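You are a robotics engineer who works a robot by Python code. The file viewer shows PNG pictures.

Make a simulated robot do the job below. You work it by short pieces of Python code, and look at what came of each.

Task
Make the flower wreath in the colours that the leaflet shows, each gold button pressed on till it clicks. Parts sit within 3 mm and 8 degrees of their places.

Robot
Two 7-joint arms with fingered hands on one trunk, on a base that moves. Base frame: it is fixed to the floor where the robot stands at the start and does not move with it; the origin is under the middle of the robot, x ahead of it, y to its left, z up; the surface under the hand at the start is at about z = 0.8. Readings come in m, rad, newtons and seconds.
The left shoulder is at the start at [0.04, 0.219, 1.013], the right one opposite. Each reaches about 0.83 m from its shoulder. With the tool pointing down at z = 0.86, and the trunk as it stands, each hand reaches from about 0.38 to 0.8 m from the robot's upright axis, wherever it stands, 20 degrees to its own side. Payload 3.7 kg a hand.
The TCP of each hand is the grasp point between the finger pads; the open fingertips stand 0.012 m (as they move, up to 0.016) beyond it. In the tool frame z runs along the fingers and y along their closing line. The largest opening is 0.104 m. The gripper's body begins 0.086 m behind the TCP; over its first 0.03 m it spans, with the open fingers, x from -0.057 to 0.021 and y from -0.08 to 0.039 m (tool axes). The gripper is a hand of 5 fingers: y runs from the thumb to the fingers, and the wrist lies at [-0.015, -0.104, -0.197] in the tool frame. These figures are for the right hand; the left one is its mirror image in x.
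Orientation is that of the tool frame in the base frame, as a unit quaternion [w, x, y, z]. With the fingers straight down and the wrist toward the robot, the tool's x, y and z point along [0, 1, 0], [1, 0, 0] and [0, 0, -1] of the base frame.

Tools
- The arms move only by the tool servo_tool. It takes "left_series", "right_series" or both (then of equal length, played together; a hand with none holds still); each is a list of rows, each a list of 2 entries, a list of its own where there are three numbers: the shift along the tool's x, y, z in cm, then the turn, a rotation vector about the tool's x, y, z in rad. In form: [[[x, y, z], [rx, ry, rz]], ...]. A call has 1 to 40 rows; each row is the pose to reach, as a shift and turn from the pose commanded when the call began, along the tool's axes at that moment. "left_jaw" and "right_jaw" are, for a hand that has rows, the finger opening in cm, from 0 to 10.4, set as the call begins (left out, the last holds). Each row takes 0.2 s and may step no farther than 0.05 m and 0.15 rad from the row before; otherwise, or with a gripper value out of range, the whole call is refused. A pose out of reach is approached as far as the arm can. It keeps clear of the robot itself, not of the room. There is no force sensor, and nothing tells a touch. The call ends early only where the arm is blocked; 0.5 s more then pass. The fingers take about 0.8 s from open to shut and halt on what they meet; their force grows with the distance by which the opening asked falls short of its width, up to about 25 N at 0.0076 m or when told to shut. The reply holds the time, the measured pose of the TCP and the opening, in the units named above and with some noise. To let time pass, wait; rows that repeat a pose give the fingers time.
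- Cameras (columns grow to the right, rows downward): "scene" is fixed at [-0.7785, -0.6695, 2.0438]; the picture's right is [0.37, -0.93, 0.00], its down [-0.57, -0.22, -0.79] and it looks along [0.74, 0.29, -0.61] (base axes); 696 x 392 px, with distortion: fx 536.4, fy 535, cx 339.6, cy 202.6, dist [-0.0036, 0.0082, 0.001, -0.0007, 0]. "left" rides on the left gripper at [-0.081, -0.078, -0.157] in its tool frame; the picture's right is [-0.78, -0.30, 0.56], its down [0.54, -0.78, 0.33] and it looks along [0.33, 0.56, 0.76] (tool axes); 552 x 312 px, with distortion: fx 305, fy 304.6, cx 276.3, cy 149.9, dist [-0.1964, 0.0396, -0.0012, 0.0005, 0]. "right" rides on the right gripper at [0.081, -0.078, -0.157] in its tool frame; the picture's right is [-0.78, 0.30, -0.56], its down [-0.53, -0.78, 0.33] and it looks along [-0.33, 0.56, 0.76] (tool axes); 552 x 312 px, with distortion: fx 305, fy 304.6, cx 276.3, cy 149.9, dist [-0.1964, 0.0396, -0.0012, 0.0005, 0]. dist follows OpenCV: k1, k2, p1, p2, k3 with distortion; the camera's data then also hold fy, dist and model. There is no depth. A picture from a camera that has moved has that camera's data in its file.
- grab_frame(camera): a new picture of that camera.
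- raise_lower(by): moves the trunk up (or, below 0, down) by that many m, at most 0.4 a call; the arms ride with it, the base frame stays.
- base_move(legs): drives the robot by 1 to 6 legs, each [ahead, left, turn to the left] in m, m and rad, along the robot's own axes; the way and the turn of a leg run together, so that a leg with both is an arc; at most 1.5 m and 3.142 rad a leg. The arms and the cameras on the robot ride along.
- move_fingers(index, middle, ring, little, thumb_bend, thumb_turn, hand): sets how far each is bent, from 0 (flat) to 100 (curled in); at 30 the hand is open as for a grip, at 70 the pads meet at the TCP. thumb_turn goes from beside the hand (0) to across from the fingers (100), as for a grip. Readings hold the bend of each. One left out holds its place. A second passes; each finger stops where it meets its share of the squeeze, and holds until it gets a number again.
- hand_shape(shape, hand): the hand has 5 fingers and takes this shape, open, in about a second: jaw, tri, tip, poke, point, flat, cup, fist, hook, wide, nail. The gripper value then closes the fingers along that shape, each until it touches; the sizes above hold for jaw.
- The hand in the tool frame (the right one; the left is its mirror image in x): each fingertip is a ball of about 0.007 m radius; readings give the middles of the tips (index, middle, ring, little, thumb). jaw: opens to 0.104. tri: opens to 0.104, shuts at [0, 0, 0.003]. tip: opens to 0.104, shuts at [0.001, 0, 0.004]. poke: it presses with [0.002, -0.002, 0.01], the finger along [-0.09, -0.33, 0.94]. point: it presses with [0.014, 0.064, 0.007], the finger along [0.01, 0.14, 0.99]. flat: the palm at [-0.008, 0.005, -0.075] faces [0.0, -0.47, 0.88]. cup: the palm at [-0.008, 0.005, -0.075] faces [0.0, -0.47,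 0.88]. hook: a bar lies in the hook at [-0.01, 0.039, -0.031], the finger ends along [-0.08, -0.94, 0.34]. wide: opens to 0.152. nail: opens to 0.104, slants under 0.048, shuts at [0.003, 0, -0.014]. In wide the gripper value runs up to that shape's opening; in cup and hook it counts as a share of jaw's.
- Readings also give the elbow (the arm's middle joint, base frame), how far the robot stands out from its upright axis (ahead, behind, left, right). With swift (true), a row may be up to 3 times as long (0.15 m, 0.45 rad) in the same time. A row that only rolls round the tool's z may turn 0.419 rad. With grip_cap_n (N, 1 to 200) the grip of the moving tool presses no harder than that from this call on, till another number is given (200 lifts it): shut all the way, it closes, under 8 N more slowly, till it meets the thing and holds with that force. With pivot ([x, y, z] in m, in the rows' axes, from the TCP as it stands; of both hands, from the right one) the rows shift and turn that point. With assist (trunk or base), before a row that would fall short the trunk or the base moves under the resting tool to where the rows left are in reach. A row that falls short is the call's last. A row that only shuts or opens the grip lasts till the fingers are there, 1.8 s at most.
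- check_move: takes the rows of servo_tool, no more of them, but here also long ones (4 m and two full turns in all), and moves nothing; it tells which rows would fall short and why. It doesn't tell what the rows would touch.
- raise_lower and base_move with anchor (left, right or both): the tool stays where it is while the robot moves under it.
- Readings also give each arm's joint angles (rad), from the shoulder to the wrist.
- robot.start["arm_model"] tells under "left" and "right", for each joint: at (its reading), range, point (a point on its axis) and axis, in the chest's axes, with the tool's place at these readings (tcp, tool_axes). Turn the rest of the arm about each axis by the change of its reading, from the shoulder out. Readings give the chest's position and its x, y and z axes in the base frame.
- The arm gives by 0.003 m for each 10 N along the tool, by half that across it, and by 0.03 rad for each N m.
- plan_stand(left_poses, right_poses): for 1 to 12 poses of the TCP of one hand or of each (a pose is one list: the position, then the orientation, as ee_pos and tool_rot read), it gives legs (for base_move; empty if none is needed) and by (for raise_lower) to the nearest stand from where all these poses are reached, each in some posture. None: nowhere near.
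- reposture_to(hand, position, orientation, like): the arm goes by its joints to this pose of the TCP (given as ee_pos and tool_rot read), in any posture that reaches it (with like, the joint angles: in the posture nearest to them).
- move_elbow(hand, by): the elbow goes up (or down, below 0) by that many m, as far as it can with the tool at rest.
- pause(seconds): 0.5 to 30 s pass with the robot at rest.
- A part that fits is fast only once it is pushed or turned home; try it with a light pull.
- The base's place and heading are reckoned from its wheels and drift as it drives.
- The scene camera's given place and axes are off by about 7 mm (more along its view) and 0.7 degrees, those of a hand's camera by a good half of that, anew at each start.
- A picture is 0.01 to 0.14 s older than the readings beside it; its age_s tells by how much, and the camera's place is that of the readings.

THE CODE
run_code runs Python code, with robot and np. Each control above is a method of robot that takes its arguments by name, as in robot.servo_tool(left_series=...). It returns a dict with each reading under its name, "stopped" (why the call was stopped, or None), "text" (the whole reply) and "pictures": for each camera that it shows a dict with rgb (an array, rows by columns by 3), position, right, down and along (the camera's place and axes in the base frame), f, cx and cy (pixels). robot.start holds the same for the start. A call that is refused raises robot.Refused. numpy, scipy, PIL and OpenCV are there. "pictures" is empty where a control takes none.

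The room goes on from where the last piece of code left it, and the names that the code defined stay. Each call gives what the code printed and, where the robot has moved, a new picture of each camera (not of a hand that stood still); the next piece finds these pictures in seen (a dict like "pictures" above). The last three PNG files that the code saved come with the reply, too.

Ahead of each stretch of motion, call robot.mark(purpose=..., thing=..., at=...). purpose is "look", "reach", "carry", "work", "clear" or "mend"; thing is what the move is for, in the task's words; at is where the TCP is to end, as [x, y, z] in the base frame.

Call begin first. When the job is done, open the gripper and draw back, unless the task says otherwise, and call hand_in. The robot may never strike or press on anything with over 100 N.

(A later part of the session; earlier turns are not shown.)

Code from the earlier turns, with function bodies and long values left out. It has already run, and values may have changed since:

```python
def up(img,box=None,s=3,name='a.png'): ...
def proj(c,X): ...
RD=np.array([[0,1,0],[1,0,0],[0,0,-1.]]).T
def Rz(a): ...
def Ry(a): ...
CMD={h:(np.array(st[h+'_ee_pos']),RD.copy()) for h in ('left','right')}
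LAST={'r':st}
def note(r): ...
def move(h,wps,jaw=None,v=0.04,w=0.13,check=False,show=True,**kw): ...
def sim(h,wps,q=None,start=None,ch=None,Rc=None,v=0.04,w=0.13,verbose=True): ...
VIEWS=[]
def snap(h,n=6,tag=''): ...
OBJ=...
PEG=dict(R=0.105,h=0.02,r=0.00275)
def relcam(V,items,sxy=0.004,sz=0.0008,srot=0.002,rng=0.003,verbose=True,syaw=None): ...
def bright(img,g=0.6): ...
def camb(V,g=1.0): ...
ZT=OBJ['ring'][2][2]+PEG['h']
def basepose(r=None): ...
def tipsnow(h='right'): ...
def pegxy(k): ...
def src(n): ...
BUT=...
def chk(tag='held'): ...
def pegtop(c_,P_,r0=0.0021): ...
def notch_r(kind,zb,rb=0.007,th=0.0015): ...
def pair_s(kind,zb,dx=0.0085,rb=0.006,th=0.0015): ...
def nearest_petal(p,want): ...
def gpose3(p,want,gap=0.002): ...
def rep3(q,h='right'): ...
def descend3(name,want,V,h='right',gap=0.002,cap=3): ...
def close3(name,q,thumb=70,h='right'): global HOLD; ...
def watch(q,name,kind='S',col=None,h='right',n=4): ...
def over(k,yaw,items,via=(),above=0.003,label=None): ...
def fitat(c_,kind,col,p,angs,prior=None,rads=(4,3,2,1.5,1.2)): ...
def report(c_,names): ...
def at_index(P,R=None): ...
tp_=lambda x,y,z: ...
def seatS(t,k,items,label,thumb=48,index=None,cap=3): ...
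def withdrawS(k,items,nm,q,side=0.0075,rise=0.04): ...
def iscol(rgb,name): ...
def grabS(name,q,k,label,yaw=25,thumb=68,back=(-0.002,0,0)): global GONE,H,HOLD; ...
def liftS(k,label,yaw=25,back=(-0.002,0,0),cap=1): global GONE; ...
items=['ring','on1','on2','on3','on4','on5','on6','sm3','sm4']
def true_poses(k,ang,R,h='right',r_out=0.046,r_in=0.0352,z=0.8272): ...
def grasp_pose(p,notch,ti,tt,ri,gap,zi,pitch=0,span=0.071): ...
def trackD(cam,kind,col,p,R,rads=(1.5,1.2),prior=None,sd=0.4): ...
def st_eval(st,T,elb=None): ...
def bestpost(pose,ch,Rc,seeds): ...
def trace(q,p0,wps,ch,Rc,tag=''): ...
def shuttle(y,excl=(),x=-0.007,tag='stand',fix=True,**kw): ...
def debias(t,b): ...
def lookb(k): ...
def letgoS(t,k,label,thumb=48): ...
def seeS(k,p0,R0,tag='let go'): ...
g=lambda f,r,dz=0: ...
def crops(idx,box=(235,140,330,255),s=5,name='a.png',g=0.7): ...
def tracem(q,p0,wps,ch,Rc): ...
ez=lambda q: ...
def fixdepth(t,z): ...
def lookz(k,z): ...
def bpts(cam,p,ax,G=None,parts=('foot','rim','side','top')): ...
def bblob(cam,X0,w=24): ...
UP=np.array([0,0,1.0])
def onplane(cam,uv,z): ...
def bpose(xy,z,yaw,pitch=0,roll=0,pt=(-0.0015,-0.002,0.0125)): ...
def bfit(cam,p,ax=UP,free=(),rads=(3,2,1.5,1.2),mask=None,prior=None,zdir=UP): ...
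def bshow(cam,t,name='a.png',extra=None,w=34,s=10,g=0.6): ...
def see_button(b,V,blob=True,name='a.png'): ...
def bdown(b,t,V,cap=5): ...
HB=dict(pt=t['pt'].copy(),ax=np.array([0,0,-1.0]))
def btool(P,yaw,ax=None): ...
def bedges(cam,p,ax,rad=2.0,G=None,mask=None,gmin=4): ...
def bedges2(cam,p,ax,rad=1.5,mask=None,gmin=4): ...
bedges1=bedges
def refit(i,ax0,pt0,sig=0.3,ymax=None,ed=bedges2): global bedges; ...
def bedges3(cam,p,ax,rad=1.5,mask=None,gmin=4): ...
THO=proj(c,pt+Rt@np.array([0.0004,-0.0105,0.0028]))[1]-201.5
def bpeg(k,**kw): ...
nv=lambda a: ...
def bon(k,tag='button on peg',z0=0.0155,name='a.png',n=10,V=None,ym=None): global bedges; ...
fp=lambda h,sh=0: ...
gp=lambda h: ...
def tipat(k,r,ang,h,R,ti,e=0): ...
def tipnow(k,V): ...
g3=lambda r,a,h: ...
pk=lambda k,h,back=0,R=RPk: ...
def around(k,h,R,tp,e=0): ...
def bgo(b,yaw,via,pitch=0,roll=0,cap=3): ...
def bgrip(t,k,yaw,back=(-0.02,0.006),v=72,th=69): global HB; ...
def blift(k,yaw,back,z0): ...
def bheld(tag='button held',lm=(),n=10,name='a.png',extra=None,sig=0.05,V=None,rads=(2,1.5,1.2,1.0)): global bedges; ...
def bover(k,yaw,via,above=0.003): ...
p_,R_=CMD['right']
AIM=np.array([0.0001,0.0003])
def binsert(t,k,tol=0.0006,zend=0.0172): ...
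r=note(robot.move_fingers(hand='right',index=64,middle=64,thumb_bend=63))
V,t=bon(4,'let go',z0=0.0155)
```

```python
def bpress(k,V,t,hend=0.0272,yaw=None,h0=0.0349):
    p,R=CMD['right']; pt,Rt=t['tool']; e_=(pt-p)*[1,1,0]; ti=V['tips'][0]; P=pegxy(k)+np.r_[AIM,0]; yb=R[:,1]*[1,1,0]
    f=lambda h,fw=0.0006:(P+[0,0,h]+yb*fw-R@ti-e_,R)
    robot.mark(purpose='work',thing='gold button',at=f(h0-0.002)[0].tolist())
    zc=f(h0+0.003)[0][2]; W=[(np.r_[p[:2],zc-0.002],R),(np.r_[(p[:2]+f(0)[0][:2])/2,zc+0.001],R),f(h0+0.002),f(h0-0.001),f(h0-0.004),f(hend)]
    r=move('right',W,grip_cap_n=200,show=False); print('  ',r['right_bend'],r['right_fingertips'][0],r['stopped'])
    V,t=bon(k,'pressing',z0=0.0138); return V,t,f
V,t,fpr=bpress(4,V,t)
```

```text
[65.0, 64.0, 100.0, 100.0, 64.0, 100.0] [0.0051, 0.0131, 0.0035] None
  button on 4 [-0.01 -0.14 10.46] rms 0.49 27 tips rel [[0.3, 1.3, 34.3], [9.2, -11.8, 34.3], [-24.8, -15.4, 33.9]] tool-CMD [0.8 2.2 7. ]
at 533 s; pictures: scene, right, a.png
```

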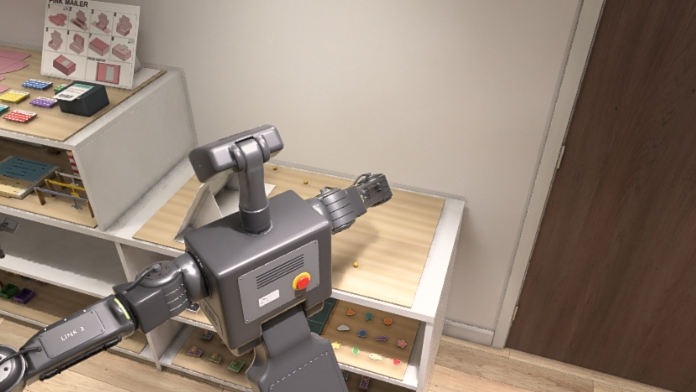

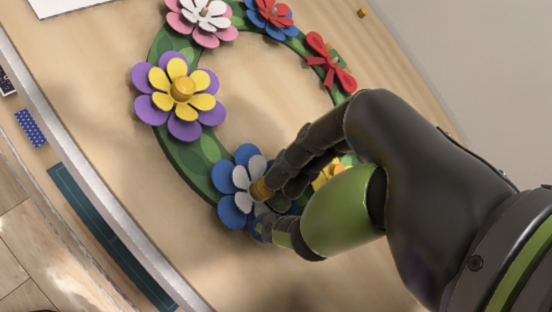

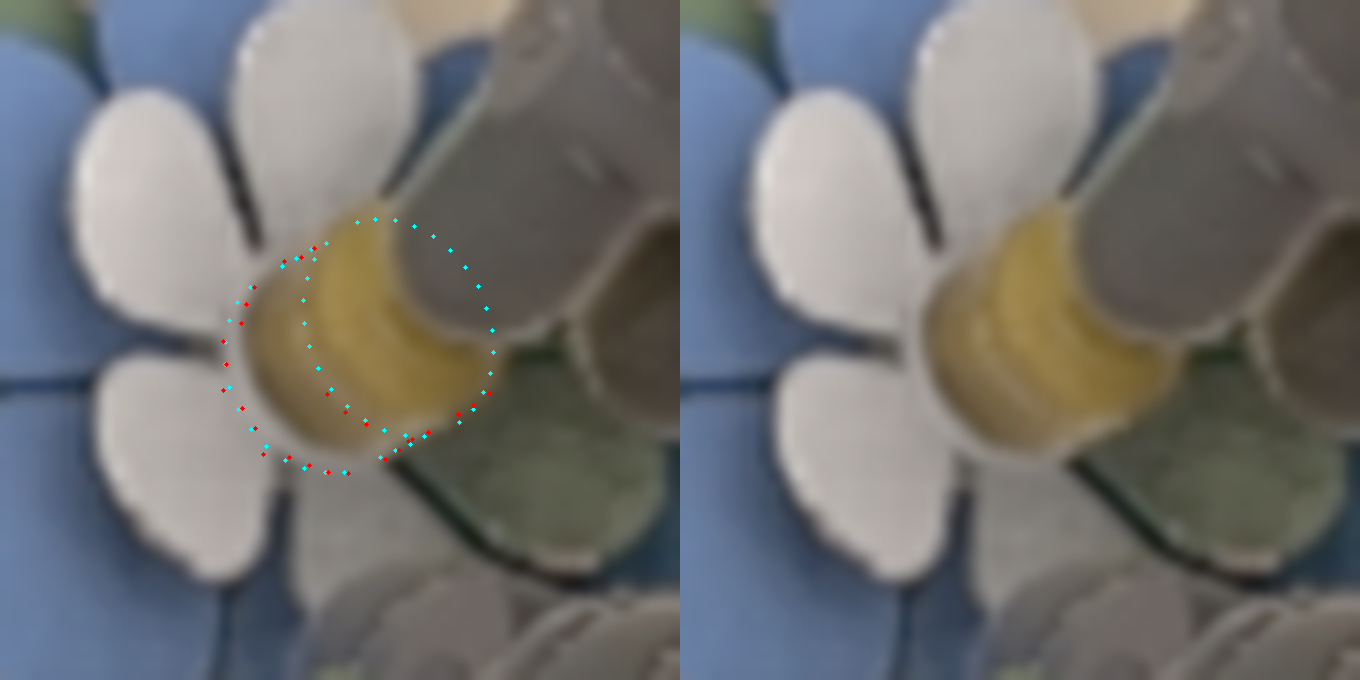

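```python
def around2(k,h,R,tp,e=0):
    x=(tp[0,0]+tp[1,0])/2; hw=(tp[0,0]-tp[1,0])/2; yv=tp[:2,1].mean(); ys=np.linspace(-0.012,0.012,481)
    rv=np.hypot(hw,yv-ys); rt=np.hypot(tp[2,0]-x,ys-tp[2,1]); i=np.argmin(abs(rt-rv-0.0012))
    return (pegxy(k)+np.r_[AIM,h]-R@np.array([x,ys[i],tp[:,2]@[0.25,0.25,0.5]])-e,R),rv[i],rt[i]
def bround(k,f,yaw,h=0.0236,h0=0.0349):
    R=Rz(yaw)@Ry(-1)@RD; p,_=CMD['right']
    r=move('right',[f(h0-0.003),f(h0+0.003)],show=False); tp=tipsnow()[[0,1,4]]
    V=snap('right',8,'after press'); V['tips']=tp; relcam(V,items,verbose=False); V,t=bon(k,V=V,z0=0.0138,name='b.png'); e_=(camb(V)['tool'][0]-CMD['right'][0])
    (pg,rv,rt)=around2(k,h,R,tp,e_); print('  radii',round(rv*1000,1),round(rt*1000,1),r['right_bend'])
    if rv<0.0152 or rv>0.0185: print('RESET FINGERS'); return V,t
    robot.mark(purpose='work',thing='gold button',at=(pg[0]+[0,0,0.003]).tolist())
    r=move('right',[(pg[0]+[0,0,0.0135],R),(pg[0]+[0,0,0.005],R),pg],grip_cap_n=5,show=False)
    return bon(k,'round button',z0=0.0138)
def bon(k,tag='button on peg',z0=0.0145,name='a.png',n=10,V=None):
    """height of a button's foot above the ring, taking it as upright on the peg"""
    global bedges
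    if V is None: V=snap('right',n,tag); V['tips']=tipsnow()[[0,1,4]]; relcam(V,items,verbose=False)
    c=camb(V); pt,Rt=c['tool']; tp=V['tips']@Rt.T+pt; us=proj(c,tp); P=pegxy(k); PA=P[:2]+AIM; best=None; sc=lambda t:t['ok'].sum()/(0.1+t['rms'])
    mask=lambda e,n_,K:(np.linalg.norm(e-us[2],axis=1)>14.5)&(np.linalg.norm(e-us[0],axis=1)>12)&(np.linalg.norm(e-us[1],axis=1)>11.5)&~((e[:,0]>us[2][0])&(e[:,1]>us[2][1]-14))
    for zz in z0+np.array([-0.001,0,0.001,0.002,0.0035]):
        bedges=bedges3; t=bfit(c,np.r_[PA,P[2]+zz],UP,free=('z',),rads=(1.2,1.0,0.8),mask=mask,prior=lambda p,a:(p[:2]-PA)/0.0001*0.3); bedges=bedges1
        if t is not None and t['p'][2]-P[2]>0.0118 and (best is None or sc(t)>sc(best)): best=t
    t=best
    if t is None: print('not seen'); up(bright(V['rgb'],0.6),(200,130,350,280),6,name or 'a.png'); return V,None
    t['tool']=(pt,Rt); t['o']=t['p']-P; d=tp-P; print('  button on',k,(t['o']*1000).round(2),'rms',round(t['rms'],2),t['ok'].sum(),'tips r',(np.hypot(*(d[:,:2]-AIM).T)*1000).round(1),'z',(d[:,2]*1000).round(1),'tool-CMD',((pt-V['cmd'][0])*1000).round(1))
    if name: bshow(c,t,name)
    return V,t
bon(4,V=VIEWS[-2],name=None); bon(4,V=VIEWS[-1],z0=0.0135,name=None)
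V,t=bround(4,fpr,25)
```

```text
button on 4 [ 0.13  0.32 14.81] rms 0.33 40 tips r [16.  16.2 23.5] z [26.6 27.7 25.7] tool-CMD [ 0.2 -0.1  0.9]
  button on 4 [ 0.11  0.32 13.5 ] rms 0.32 21 tips r [ 1.  15.1 29.5] z [34.3 34.3 33.9] tool-CMD [0.8 2.2 7. ]
  button on 4 [ 0.11  0.25 13.59] rms 0.38 34 tips r [ 2.6 16.2 31.2] z [38.8 38.9 38.9] tool-CMD [0.1 0.4 1. ]
  radii 17.0 18.2 [63.0, 64.0, 100.0, 100.0, 64.0, 100.0]
  button on 4 [ 0.11  0.3  13.55] rms 0.42 22 tips r [16.  16.3 17.3] z [24.7 24.6 26.7] tool-CMD [0.3 0.7 2.9]
at 535 s; pictures: scene, right, b.png, a.png
```

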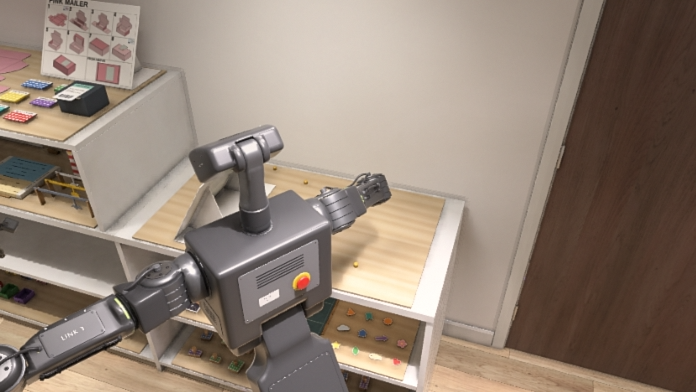

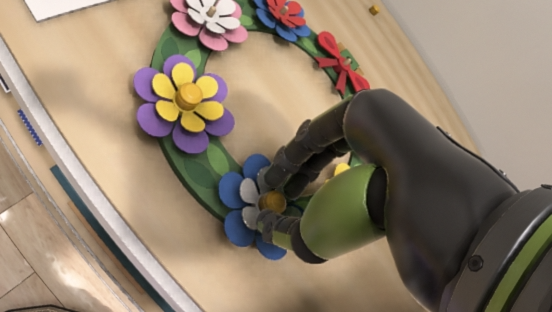

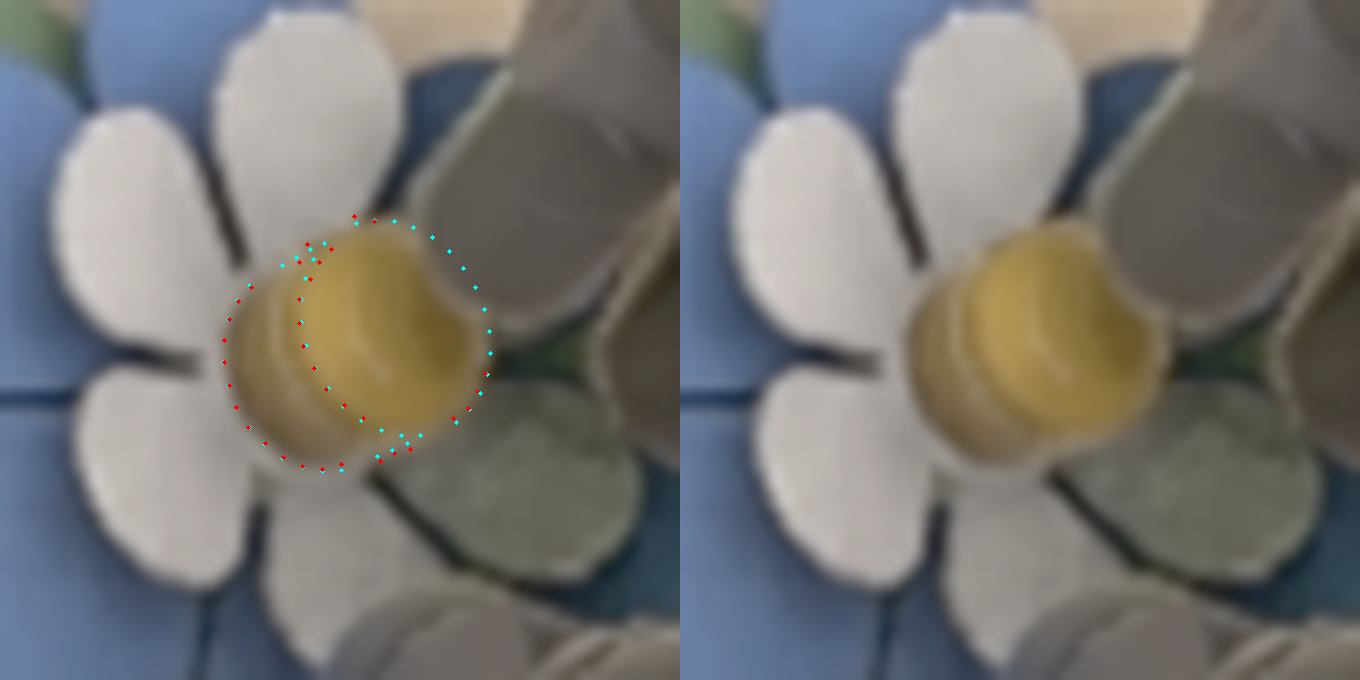

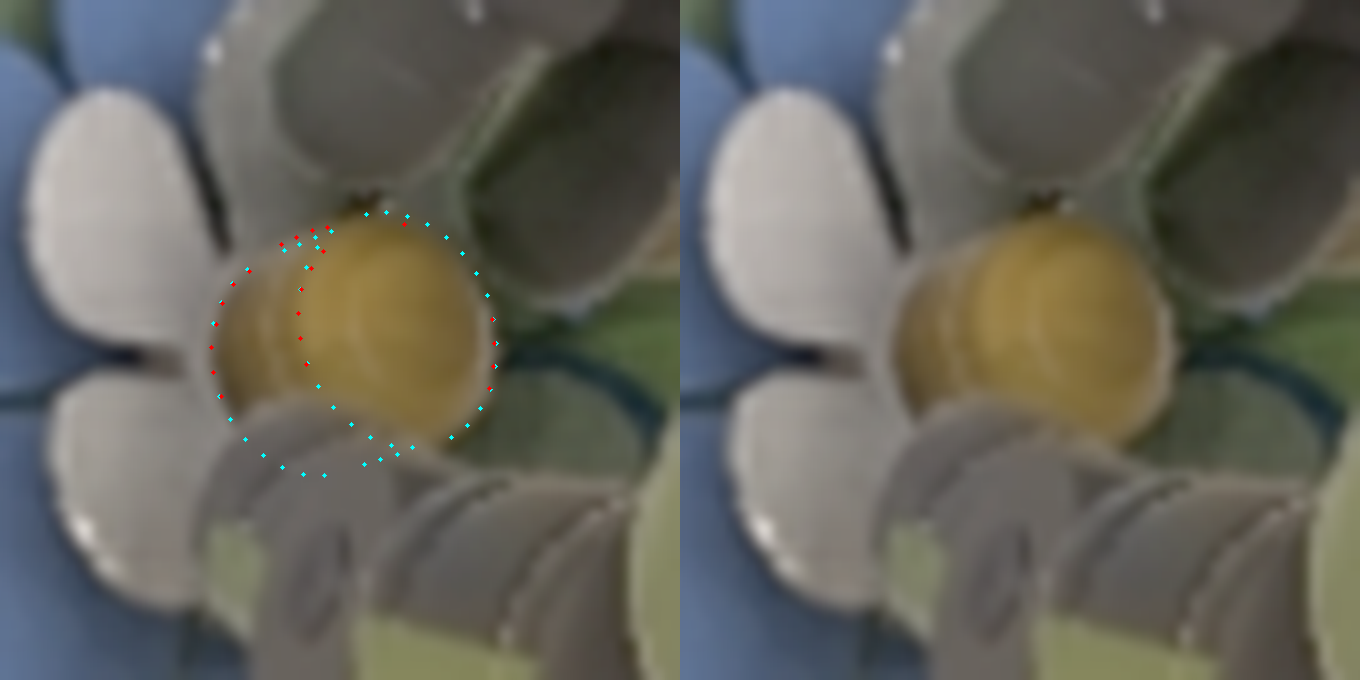

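```python
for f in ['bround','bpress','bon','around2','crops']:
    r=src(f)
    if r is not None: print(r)
print(CMD['right'][0], tipsnow().round(4), LAST['r']['right_bend'])
```

```text
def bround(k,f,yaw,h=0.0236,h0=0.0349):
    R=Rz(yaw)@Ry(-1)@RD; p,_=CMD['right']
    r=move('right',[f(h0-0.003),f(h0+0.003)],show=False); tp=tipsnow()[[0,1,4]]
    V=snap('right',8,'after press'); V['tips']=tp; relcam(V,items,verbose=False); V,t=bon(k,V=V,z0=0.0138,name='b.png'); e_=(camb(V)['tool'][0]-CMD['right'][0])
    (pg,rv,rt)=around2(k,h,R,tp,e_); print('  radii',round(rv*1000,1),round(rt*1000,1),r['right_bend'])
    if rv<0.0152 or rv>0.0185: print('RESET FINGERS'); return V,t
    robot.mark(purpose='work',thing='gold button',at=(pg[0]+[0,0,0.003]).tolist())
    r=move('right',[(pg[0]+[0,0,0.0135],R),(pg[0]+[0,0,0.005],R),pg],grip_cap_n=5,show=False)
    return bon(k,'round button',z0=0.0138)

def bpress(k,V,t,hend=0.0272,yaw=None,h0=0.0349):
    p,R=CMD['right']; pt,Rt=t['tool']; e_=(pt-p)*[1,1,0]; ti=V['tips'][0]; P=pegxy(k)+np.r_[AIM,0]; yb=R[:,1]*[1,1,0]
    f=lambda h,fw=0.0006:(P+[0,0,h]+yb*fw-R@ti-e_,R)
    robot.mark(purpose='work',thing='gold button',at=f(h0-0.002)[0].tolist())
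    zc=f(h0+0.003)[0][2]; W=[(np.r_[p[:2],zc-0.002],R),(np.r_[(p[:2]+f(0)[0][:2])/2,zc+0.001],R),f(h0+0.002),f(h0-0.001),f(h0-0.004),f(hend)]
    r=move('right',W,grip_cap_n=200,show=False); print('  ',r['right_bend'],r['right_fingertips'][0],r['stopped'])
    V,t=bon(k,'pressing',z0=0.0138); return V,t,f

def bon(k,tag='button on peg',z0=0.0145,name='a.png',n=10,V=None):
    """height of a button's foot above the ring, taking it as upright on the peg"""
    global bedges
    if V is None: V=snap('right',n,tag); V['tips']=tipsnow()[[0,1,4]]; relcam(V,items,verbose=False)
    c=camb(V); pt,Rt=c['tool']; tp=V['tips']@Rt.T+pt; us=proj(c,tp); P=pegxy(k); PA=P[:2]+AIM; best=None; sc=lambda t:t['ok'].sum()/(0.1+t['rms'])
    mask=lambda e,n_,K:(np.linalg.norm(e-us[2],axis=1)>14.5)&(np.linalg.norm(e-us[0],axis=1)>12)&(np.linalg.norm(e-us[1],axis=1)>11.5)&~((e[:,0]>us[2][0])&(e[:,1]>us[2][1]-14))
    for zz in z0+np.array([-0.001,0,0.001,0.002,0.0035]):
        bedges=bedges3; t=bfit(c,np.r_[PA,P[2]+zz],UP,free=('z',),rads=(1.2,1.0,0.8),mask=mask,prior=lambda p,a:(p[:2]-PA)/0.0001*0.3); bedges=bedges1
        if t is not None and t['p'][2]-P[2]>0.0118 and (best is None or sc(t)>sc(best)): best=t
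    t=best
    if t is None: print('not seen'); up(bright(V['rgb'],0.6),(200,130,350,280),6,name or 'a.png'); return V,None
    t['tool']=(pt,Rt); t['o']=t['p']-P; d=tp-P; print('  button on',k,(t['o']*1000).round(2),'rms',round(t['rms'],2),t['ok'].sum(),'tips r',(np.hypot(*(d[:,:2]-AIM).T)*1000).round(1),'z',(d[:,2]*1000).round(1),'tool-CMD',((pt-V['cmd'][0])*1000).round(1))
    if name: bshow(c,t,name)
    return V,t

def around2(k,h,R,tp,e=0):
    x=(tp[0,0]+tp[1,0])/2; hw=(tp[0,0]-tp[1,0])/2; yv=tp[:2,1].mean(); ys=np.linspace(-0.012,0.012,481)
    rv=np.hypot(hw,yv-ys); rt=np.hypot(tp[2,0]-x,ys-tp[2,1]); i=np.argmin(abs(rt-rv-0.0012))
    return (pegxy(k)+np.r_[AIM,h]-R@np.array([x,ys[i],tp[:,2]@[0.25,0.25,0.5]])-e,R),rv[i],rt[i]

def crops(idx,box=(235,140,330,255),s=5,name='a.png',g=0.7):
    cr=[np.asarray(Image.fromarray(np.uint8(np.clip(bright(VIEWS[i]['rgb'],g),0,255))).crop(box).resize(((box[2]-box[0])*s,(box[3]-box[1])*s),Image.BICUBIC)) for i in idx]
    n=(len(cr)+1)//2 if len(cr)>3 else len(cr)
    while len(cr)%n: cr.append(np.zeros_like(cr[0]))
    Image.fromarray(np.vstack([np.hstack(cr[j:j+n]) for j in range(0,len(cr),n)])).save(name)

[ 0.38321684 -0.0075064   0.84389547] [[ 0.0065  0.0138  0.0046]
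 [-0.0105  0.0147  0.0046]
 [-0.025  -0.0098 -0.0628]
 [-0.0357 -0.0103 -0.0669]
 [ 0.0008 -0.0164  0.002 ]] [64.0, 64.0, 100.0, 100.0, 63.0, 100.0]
at 535 s; pictures: scene
```

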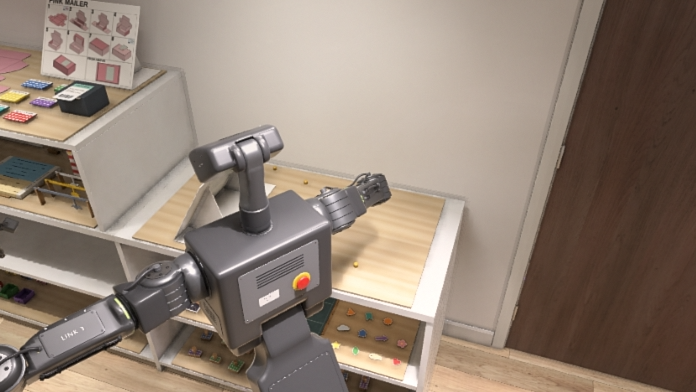

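```python
p,R=CMD['right']
robot.mark(purpose='work',thing='gold button',at=(p+[0,0,0.006]).tolist())
r=move('right',[(p+[0,0,0.0026],R)],show=False)
r=note(robot.move_fingers(hand='right',index=70,middle=70,thumb_bend=69))
print(r['right_bend'])
V,t=bon(4,'pinch',z0=0.0138)
```

```text
[66.0, 67.0, 100.0, 100.0, 67.0, 100.0]
  button on 4 [ 0.08  0.09 13.7 ] rms 0.25 13 tips r [12.4 12.9 15.2] z [25.8 25.8 25.8] tool-CMD [0.4 0.6 1.4]
at 537 s; pictures: scene, right, a.png
```

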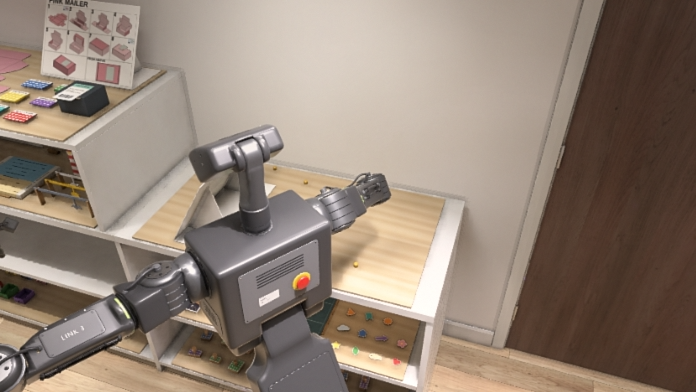

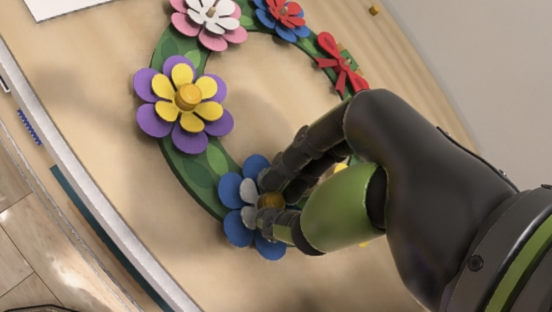

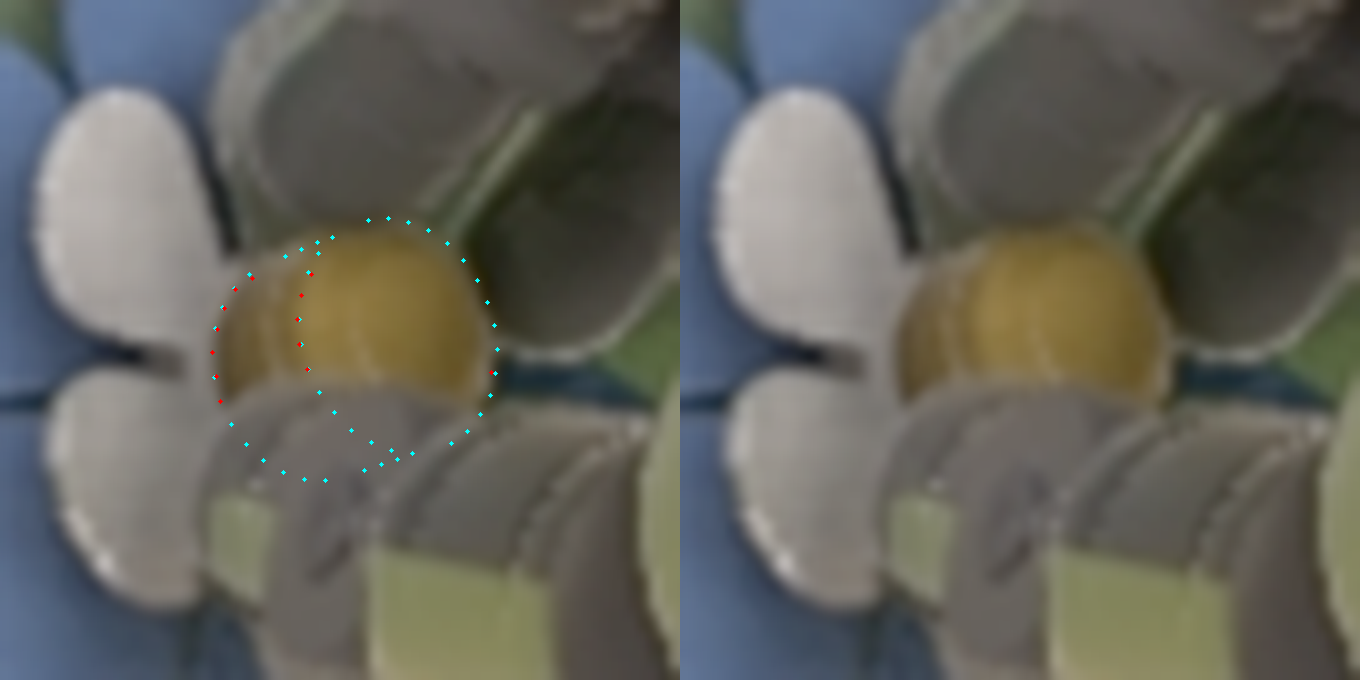

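```python
p,R=CMD['right']
r=move('right',[(p+[0,0,0.004],R)],show=False)
print(r['right_bend'])
V,t=bon(4,'pull',z0=0.0138)
report(camb(V),['on4','sm4','on3','sm3'])
print(BUT, basepose())
```

```text
[69.0, 67.0, 100.0, 100.0, 68.0, 100.0]
not seen
  on4 [-0.3  0.7  6.8] ang -1.3 was 0.9 rms 0.38 48
  sm4 [ 0.2  0.4 12.4] ang -8.1 was 2.2 rms 0.49 54
  on3 [ 0.  -0.1  6.9] ang 1.9 was 1.6 rms 0.25 66
  sm3 [ 0.   0.4 12.6] ang 4.2 was 3.5 rms 0.3 77
{'b1': (0.4335, -0.25), 'b2': (np.float64(0.8039295478457074), np.float64(-0.08216303266314719)), 'b3': (np.float64(0.848538684072142), np.float64(-0.2238846499463185)), 'b4': (0.805, 0.098), 'b5': (0.853, 0.2573), 'b6': (0.7734, 0.3195), 'b7': (0.848, 0.527)} [-0.0123 -0.1863  1.016 ]
at 538 s; pictures: scene, right, a.png
```

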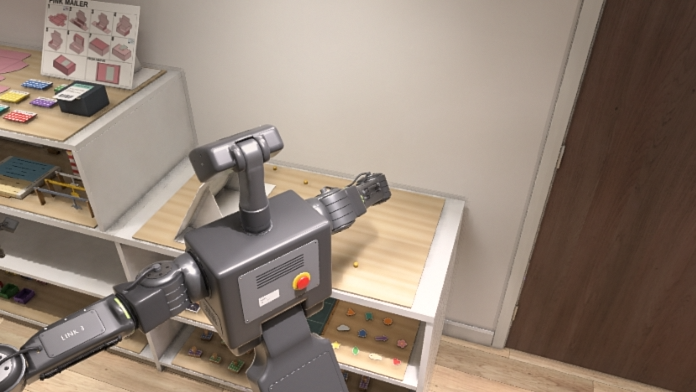

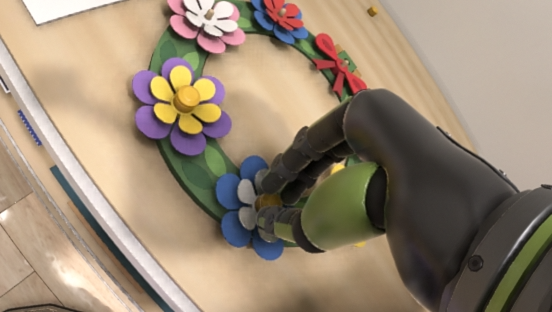

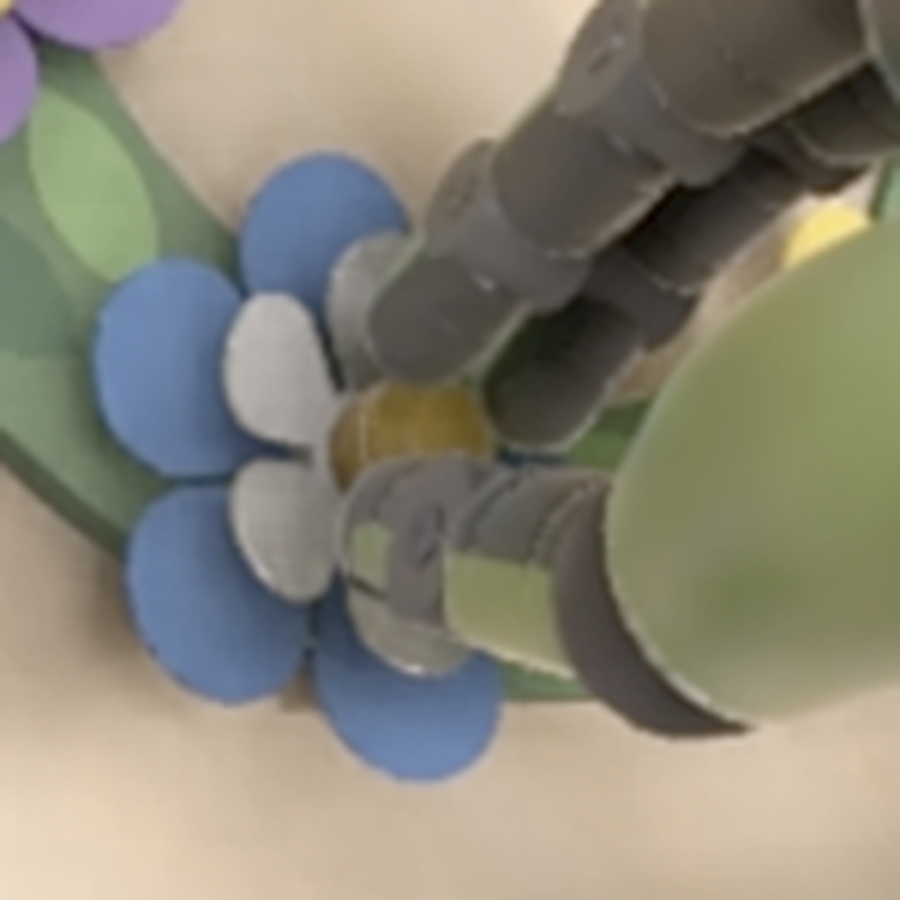

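```python
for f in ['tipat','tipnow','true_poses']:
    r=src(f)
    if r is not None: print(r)
p,R=CMD['right']
robot.mark(purpose='clear',thing='gold button',at=(p+[0,0,0.004]).tolist())
r=note(robot.move_fingers(hand='right',index=62,middle=62,thumb_bend=58))
print(r['right_bend'])
V,t=bon(4,'after pull',z0=0.0138)
report(camb(V),['on4','sm4','on3','sm3'])
print(tipsnow().round(4))
```

```text
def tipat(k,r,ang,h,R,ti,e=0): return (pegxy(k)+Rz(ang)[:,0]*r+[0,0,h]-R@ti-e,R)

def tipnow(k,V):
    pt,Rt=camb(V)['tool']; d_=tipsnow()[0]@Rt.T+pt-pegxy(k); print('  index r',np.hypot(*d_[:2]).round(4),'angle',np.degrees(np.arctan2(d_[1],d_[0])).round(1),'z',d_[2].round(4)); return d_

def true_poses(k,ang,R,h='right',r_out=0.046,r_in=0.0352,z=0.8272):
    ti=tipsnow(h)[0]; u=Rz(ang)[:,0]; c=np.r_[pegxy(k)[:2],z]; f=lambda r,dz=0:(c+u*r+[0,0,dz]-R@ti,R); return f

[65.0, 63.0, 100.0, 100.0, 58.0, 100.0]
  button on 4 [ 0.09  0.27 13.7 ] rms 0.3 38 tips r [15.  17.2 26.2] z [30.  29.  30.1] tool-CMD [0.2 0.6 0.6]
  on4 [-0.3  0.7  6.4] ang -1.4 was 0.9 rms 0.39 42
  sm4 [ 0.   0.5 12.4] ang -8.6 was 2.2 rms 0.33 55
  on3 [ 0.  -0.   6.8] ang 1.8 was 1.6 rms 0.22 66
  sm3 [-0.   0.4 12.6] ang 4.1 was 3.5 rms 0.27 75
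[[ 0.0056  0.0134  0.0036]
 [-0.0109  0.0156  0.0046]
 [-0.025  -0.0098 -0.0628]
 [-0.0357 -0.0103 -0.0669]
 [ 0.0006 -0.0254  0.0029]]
at 539 s; pictures: scene, right, a.png
```

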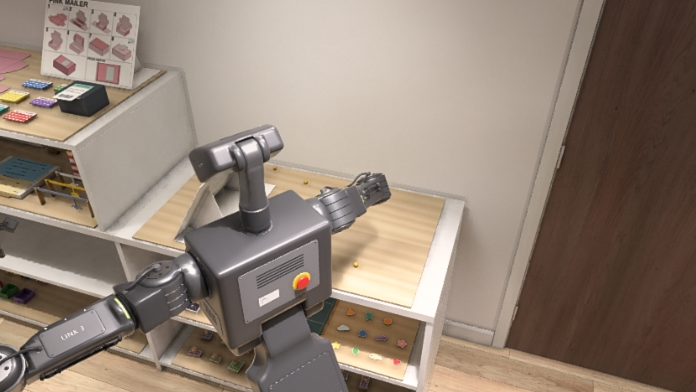

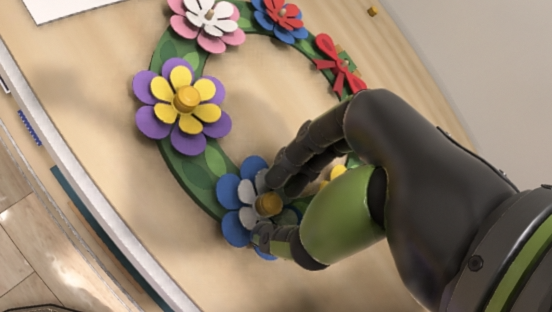

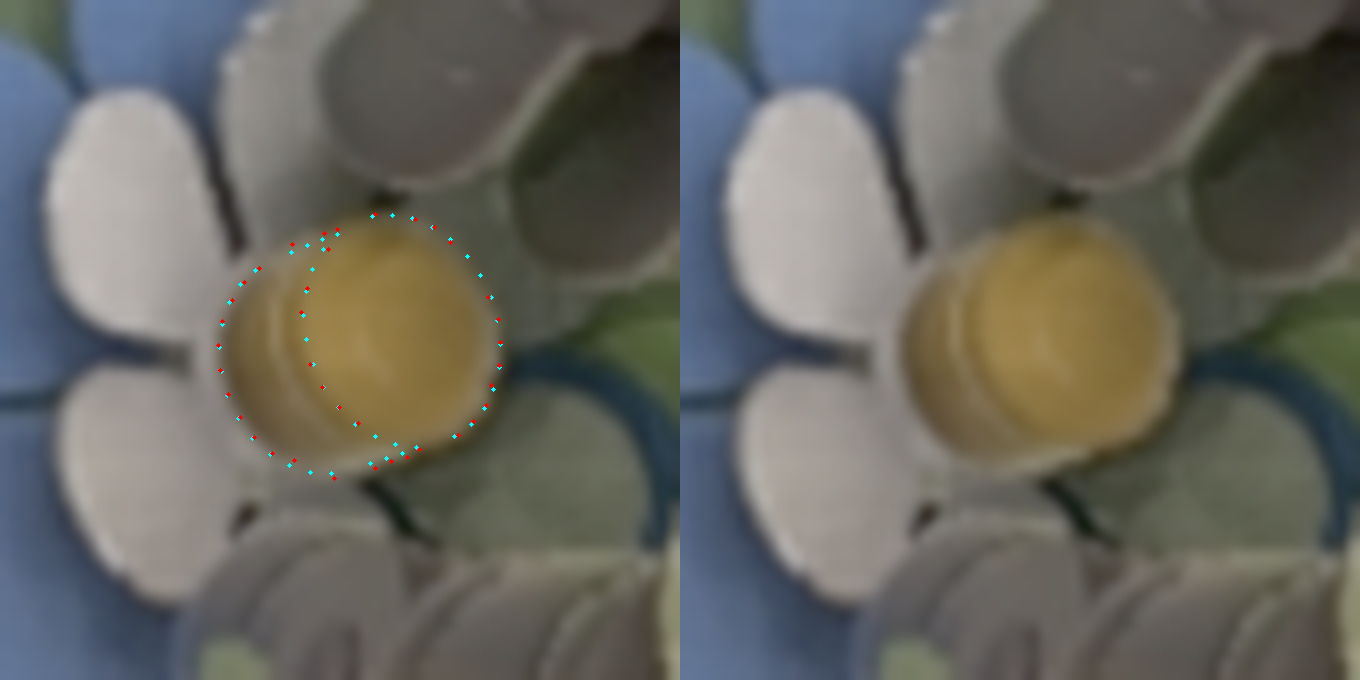

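```python
OBJ['sm4'][2][3]=np.radians(-8.5); OBJ['on4'][2][3]=np.radians(-1.3)
tp=tipsnow()[[0,1,4]]; pt,Rt=camb(V)['tool']; e_=pt-CMD['right'][0]; P=pegxy(4)
d=tp@Rt.T+pt-P; print(np.degrees(np.arctan2(d[:,1],d[:,0])).round(1),(d*1000).round(1), e_)
for pit in (-12,-16,-20):
    R=Rz(25)@Ry(pit)@RD
    g=lambda r,a,h:tipat(4,r,a,h,Rz(a-201.5)@R,tp[2],e_*[1,1,0])
    W=[g(0.030,201.5,0.028),g(0.031,201.5,0.0215),g(0.0277,204,0.0203),g(0.0277,218,0.0203)]
    print(pit); qq,e,w=sim('right',W)
    for w_ in W[1:]:
        d=tp@w_[1].T+w_[0]-P; print('   r',(np.hypot(*d[:,:2].T)*1000).round(1),'z',(d[:,2]*1000).round(1))
```

```text
[  57.    -4.1 -162.1] [[  8.3  12.8  30. ]
 [ 17.2  -1.2  29. ]
 [-24.8  -8.   30.1]] [0.00015368 0.00061807 0.00061614]
-12
right err 0.0001 {'leaf': 0.212, 'wall': 0.369, 'box': 0.591, 'body': 0.033, 'table': 0.111, 'cam': 0.059} q [ 0.81  1.1  -1.67  2.37 -0.1  -1.49  1.84] elbow [ 0.484 -0.313  1.106]
   r [ 9.2 13.6 31.4] z [28.9 28.3 21.5]
   r [11.8 16.1 28.1] z [27.7 27.1 20.3]
   r [11.7 16.  28.2] z [27.7 27.1 20.3]
-16
right err 0.0001 {'leaf': 0.21, 'wall': 0.37, 'box': 0.59, 'body': 0.021, 'table': 0.106, 'cam': 0.059} q [ 0.8   1.08 -1.73  2.37 -0.21 -1.54  1.88] elbow [ 0.483 -0.311  1.101]
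   r [ 8.8 13.3 31.4] z [31.5 31.1 21.5]
   r [11.2 15.7 28.1] z [30.3 29.9 20.3]
   r [11.2 15.5 28.2] z [30.3 29.9 20.3]
-20
right err 0.0001 {'leaf': 0.213, 'wall': 0.371, 'box': 0.592, 'body': 0.01, 'table': 0.099, 'cam': 0.059} q [ 0.8   1.06 -1.78  2.37 -0.32 -1.58  1.92] elbow [ 0.481 -0.308  1.097]
   r [ 8.3 12.8 31.4] z [34.1 33.9 21.5]
   r [10.6 15.1 28.1] z [32.9 32.7 20.3]
   r [10.6 15.  28.2] z [32.9 32.7 20.3]
at 539 s; pictures: scene
```

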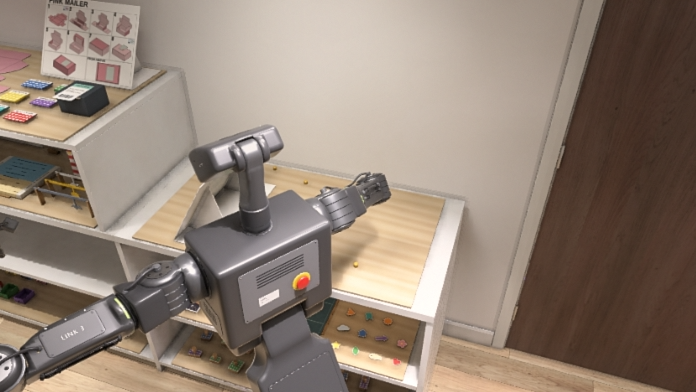

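```python
RT4=Rz(25)@Ry(-6)@RD; e_=np.array([0.0002,0.0005,0.0003]); tth=tp[2]
g4=lambda r,a,h:tipat(4,r,a,h,RT4,tth,e_)
robot.mark(purpose='mend',thing='small white flower',at=g4(0.0277,215,0.0205)[0].tolist())
r=move('right',[g4(0.031,201.5,0.030)],grip_cap_n=200,show=False)
r=note(robot.move_fingers(hand='right',index=42,middle=42)); tp=tipsnow()[[0,1,4]]; print(r['right_bend'],tp.round(4)); tth=tp[2]
W=[g4(0.032,201.5,0.0218),g4(0.029,203,0.0205),g4(0.0279,208,0.0205),g4(0.0279,213,0.0205)]
for w_ in W:
    d=tp@w_[1].T+w_[0]-P; print('   r',(np.hypot(*d[:,:2].T)*1000).round(1),'z',(d[:,2]*1000).round(1))
assert d[:2,2].min()>0.024 and np.hypot(*d[:2,:2].T).min()>0.038
r=move('right',W,show=False)
def tipsrel(k,V):
    pt,Rt=camb(V)['tool']; d=tipsnow()[[0,1,4]]@Rt.T+pt-pegxy(k); print('  tips r',(np.hypot(*d[:,:2].T)*1000).round(1),'ang',np.degrees(np.arctan2(d[:,1],d[:,0])).round(1)%360,'z',(d[:,2]*1000).round(1),'T-CMD',((pt-V['cmd'][0])*1000).round(1))
V=snap('right',8,'true4'); relcam(V,[n for n in items if n not in('on4','sm4')]); report(camb(V),['on4','sm4']); tipsrel(4,V); up(bright(V['rgb'],0.7),(190,130,340,280),6,'a.png')
```

```text
[42.0, 42.0, 100.0, 100.0, 52.0, 100.0] [[ 0.0062  0.0428  0.0041]
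 [-0.0113  0.0423  0.004 ]
 [-0.0004 -0.0257  0.0029]]
   r [36.9 36.7 32.4] z [27.5 27.5 21.5]
   r [39.6 39.8 29.4] z [26.2 26.2 20.2]
   r [40.3 41.6 28.3] z [26.2 26.2 20.2]
   r [40.3 42.6 28.3] z [26.2 26.2 20.2]
  landmarks [('ring', 58), ('on1', 32), ('on2', 39), ('on3', 65), ('on5', 14), ('sm3', 84), ('sm1', 42), ('sm2', 36)] rms 0.31 d [ 0.7 -0.8  0.7  0.8  0.3 -0.6]
  on4 [-0.3  0.9  6.4] ang -1.0 was -1.3 rms 0.28 47
  sm4 [ 0.6  0.7 12.7] ang 4.4 was -8.5 rms 0.3 83
  tips r [40.4 42.8 27.8] ang [ 27.8   5.1 212.3] z [26.8 26.8 21. ] T-CMD [ 0.1 -0.2  0.7]
at 542 s; pictures: scene, right, a.png
```

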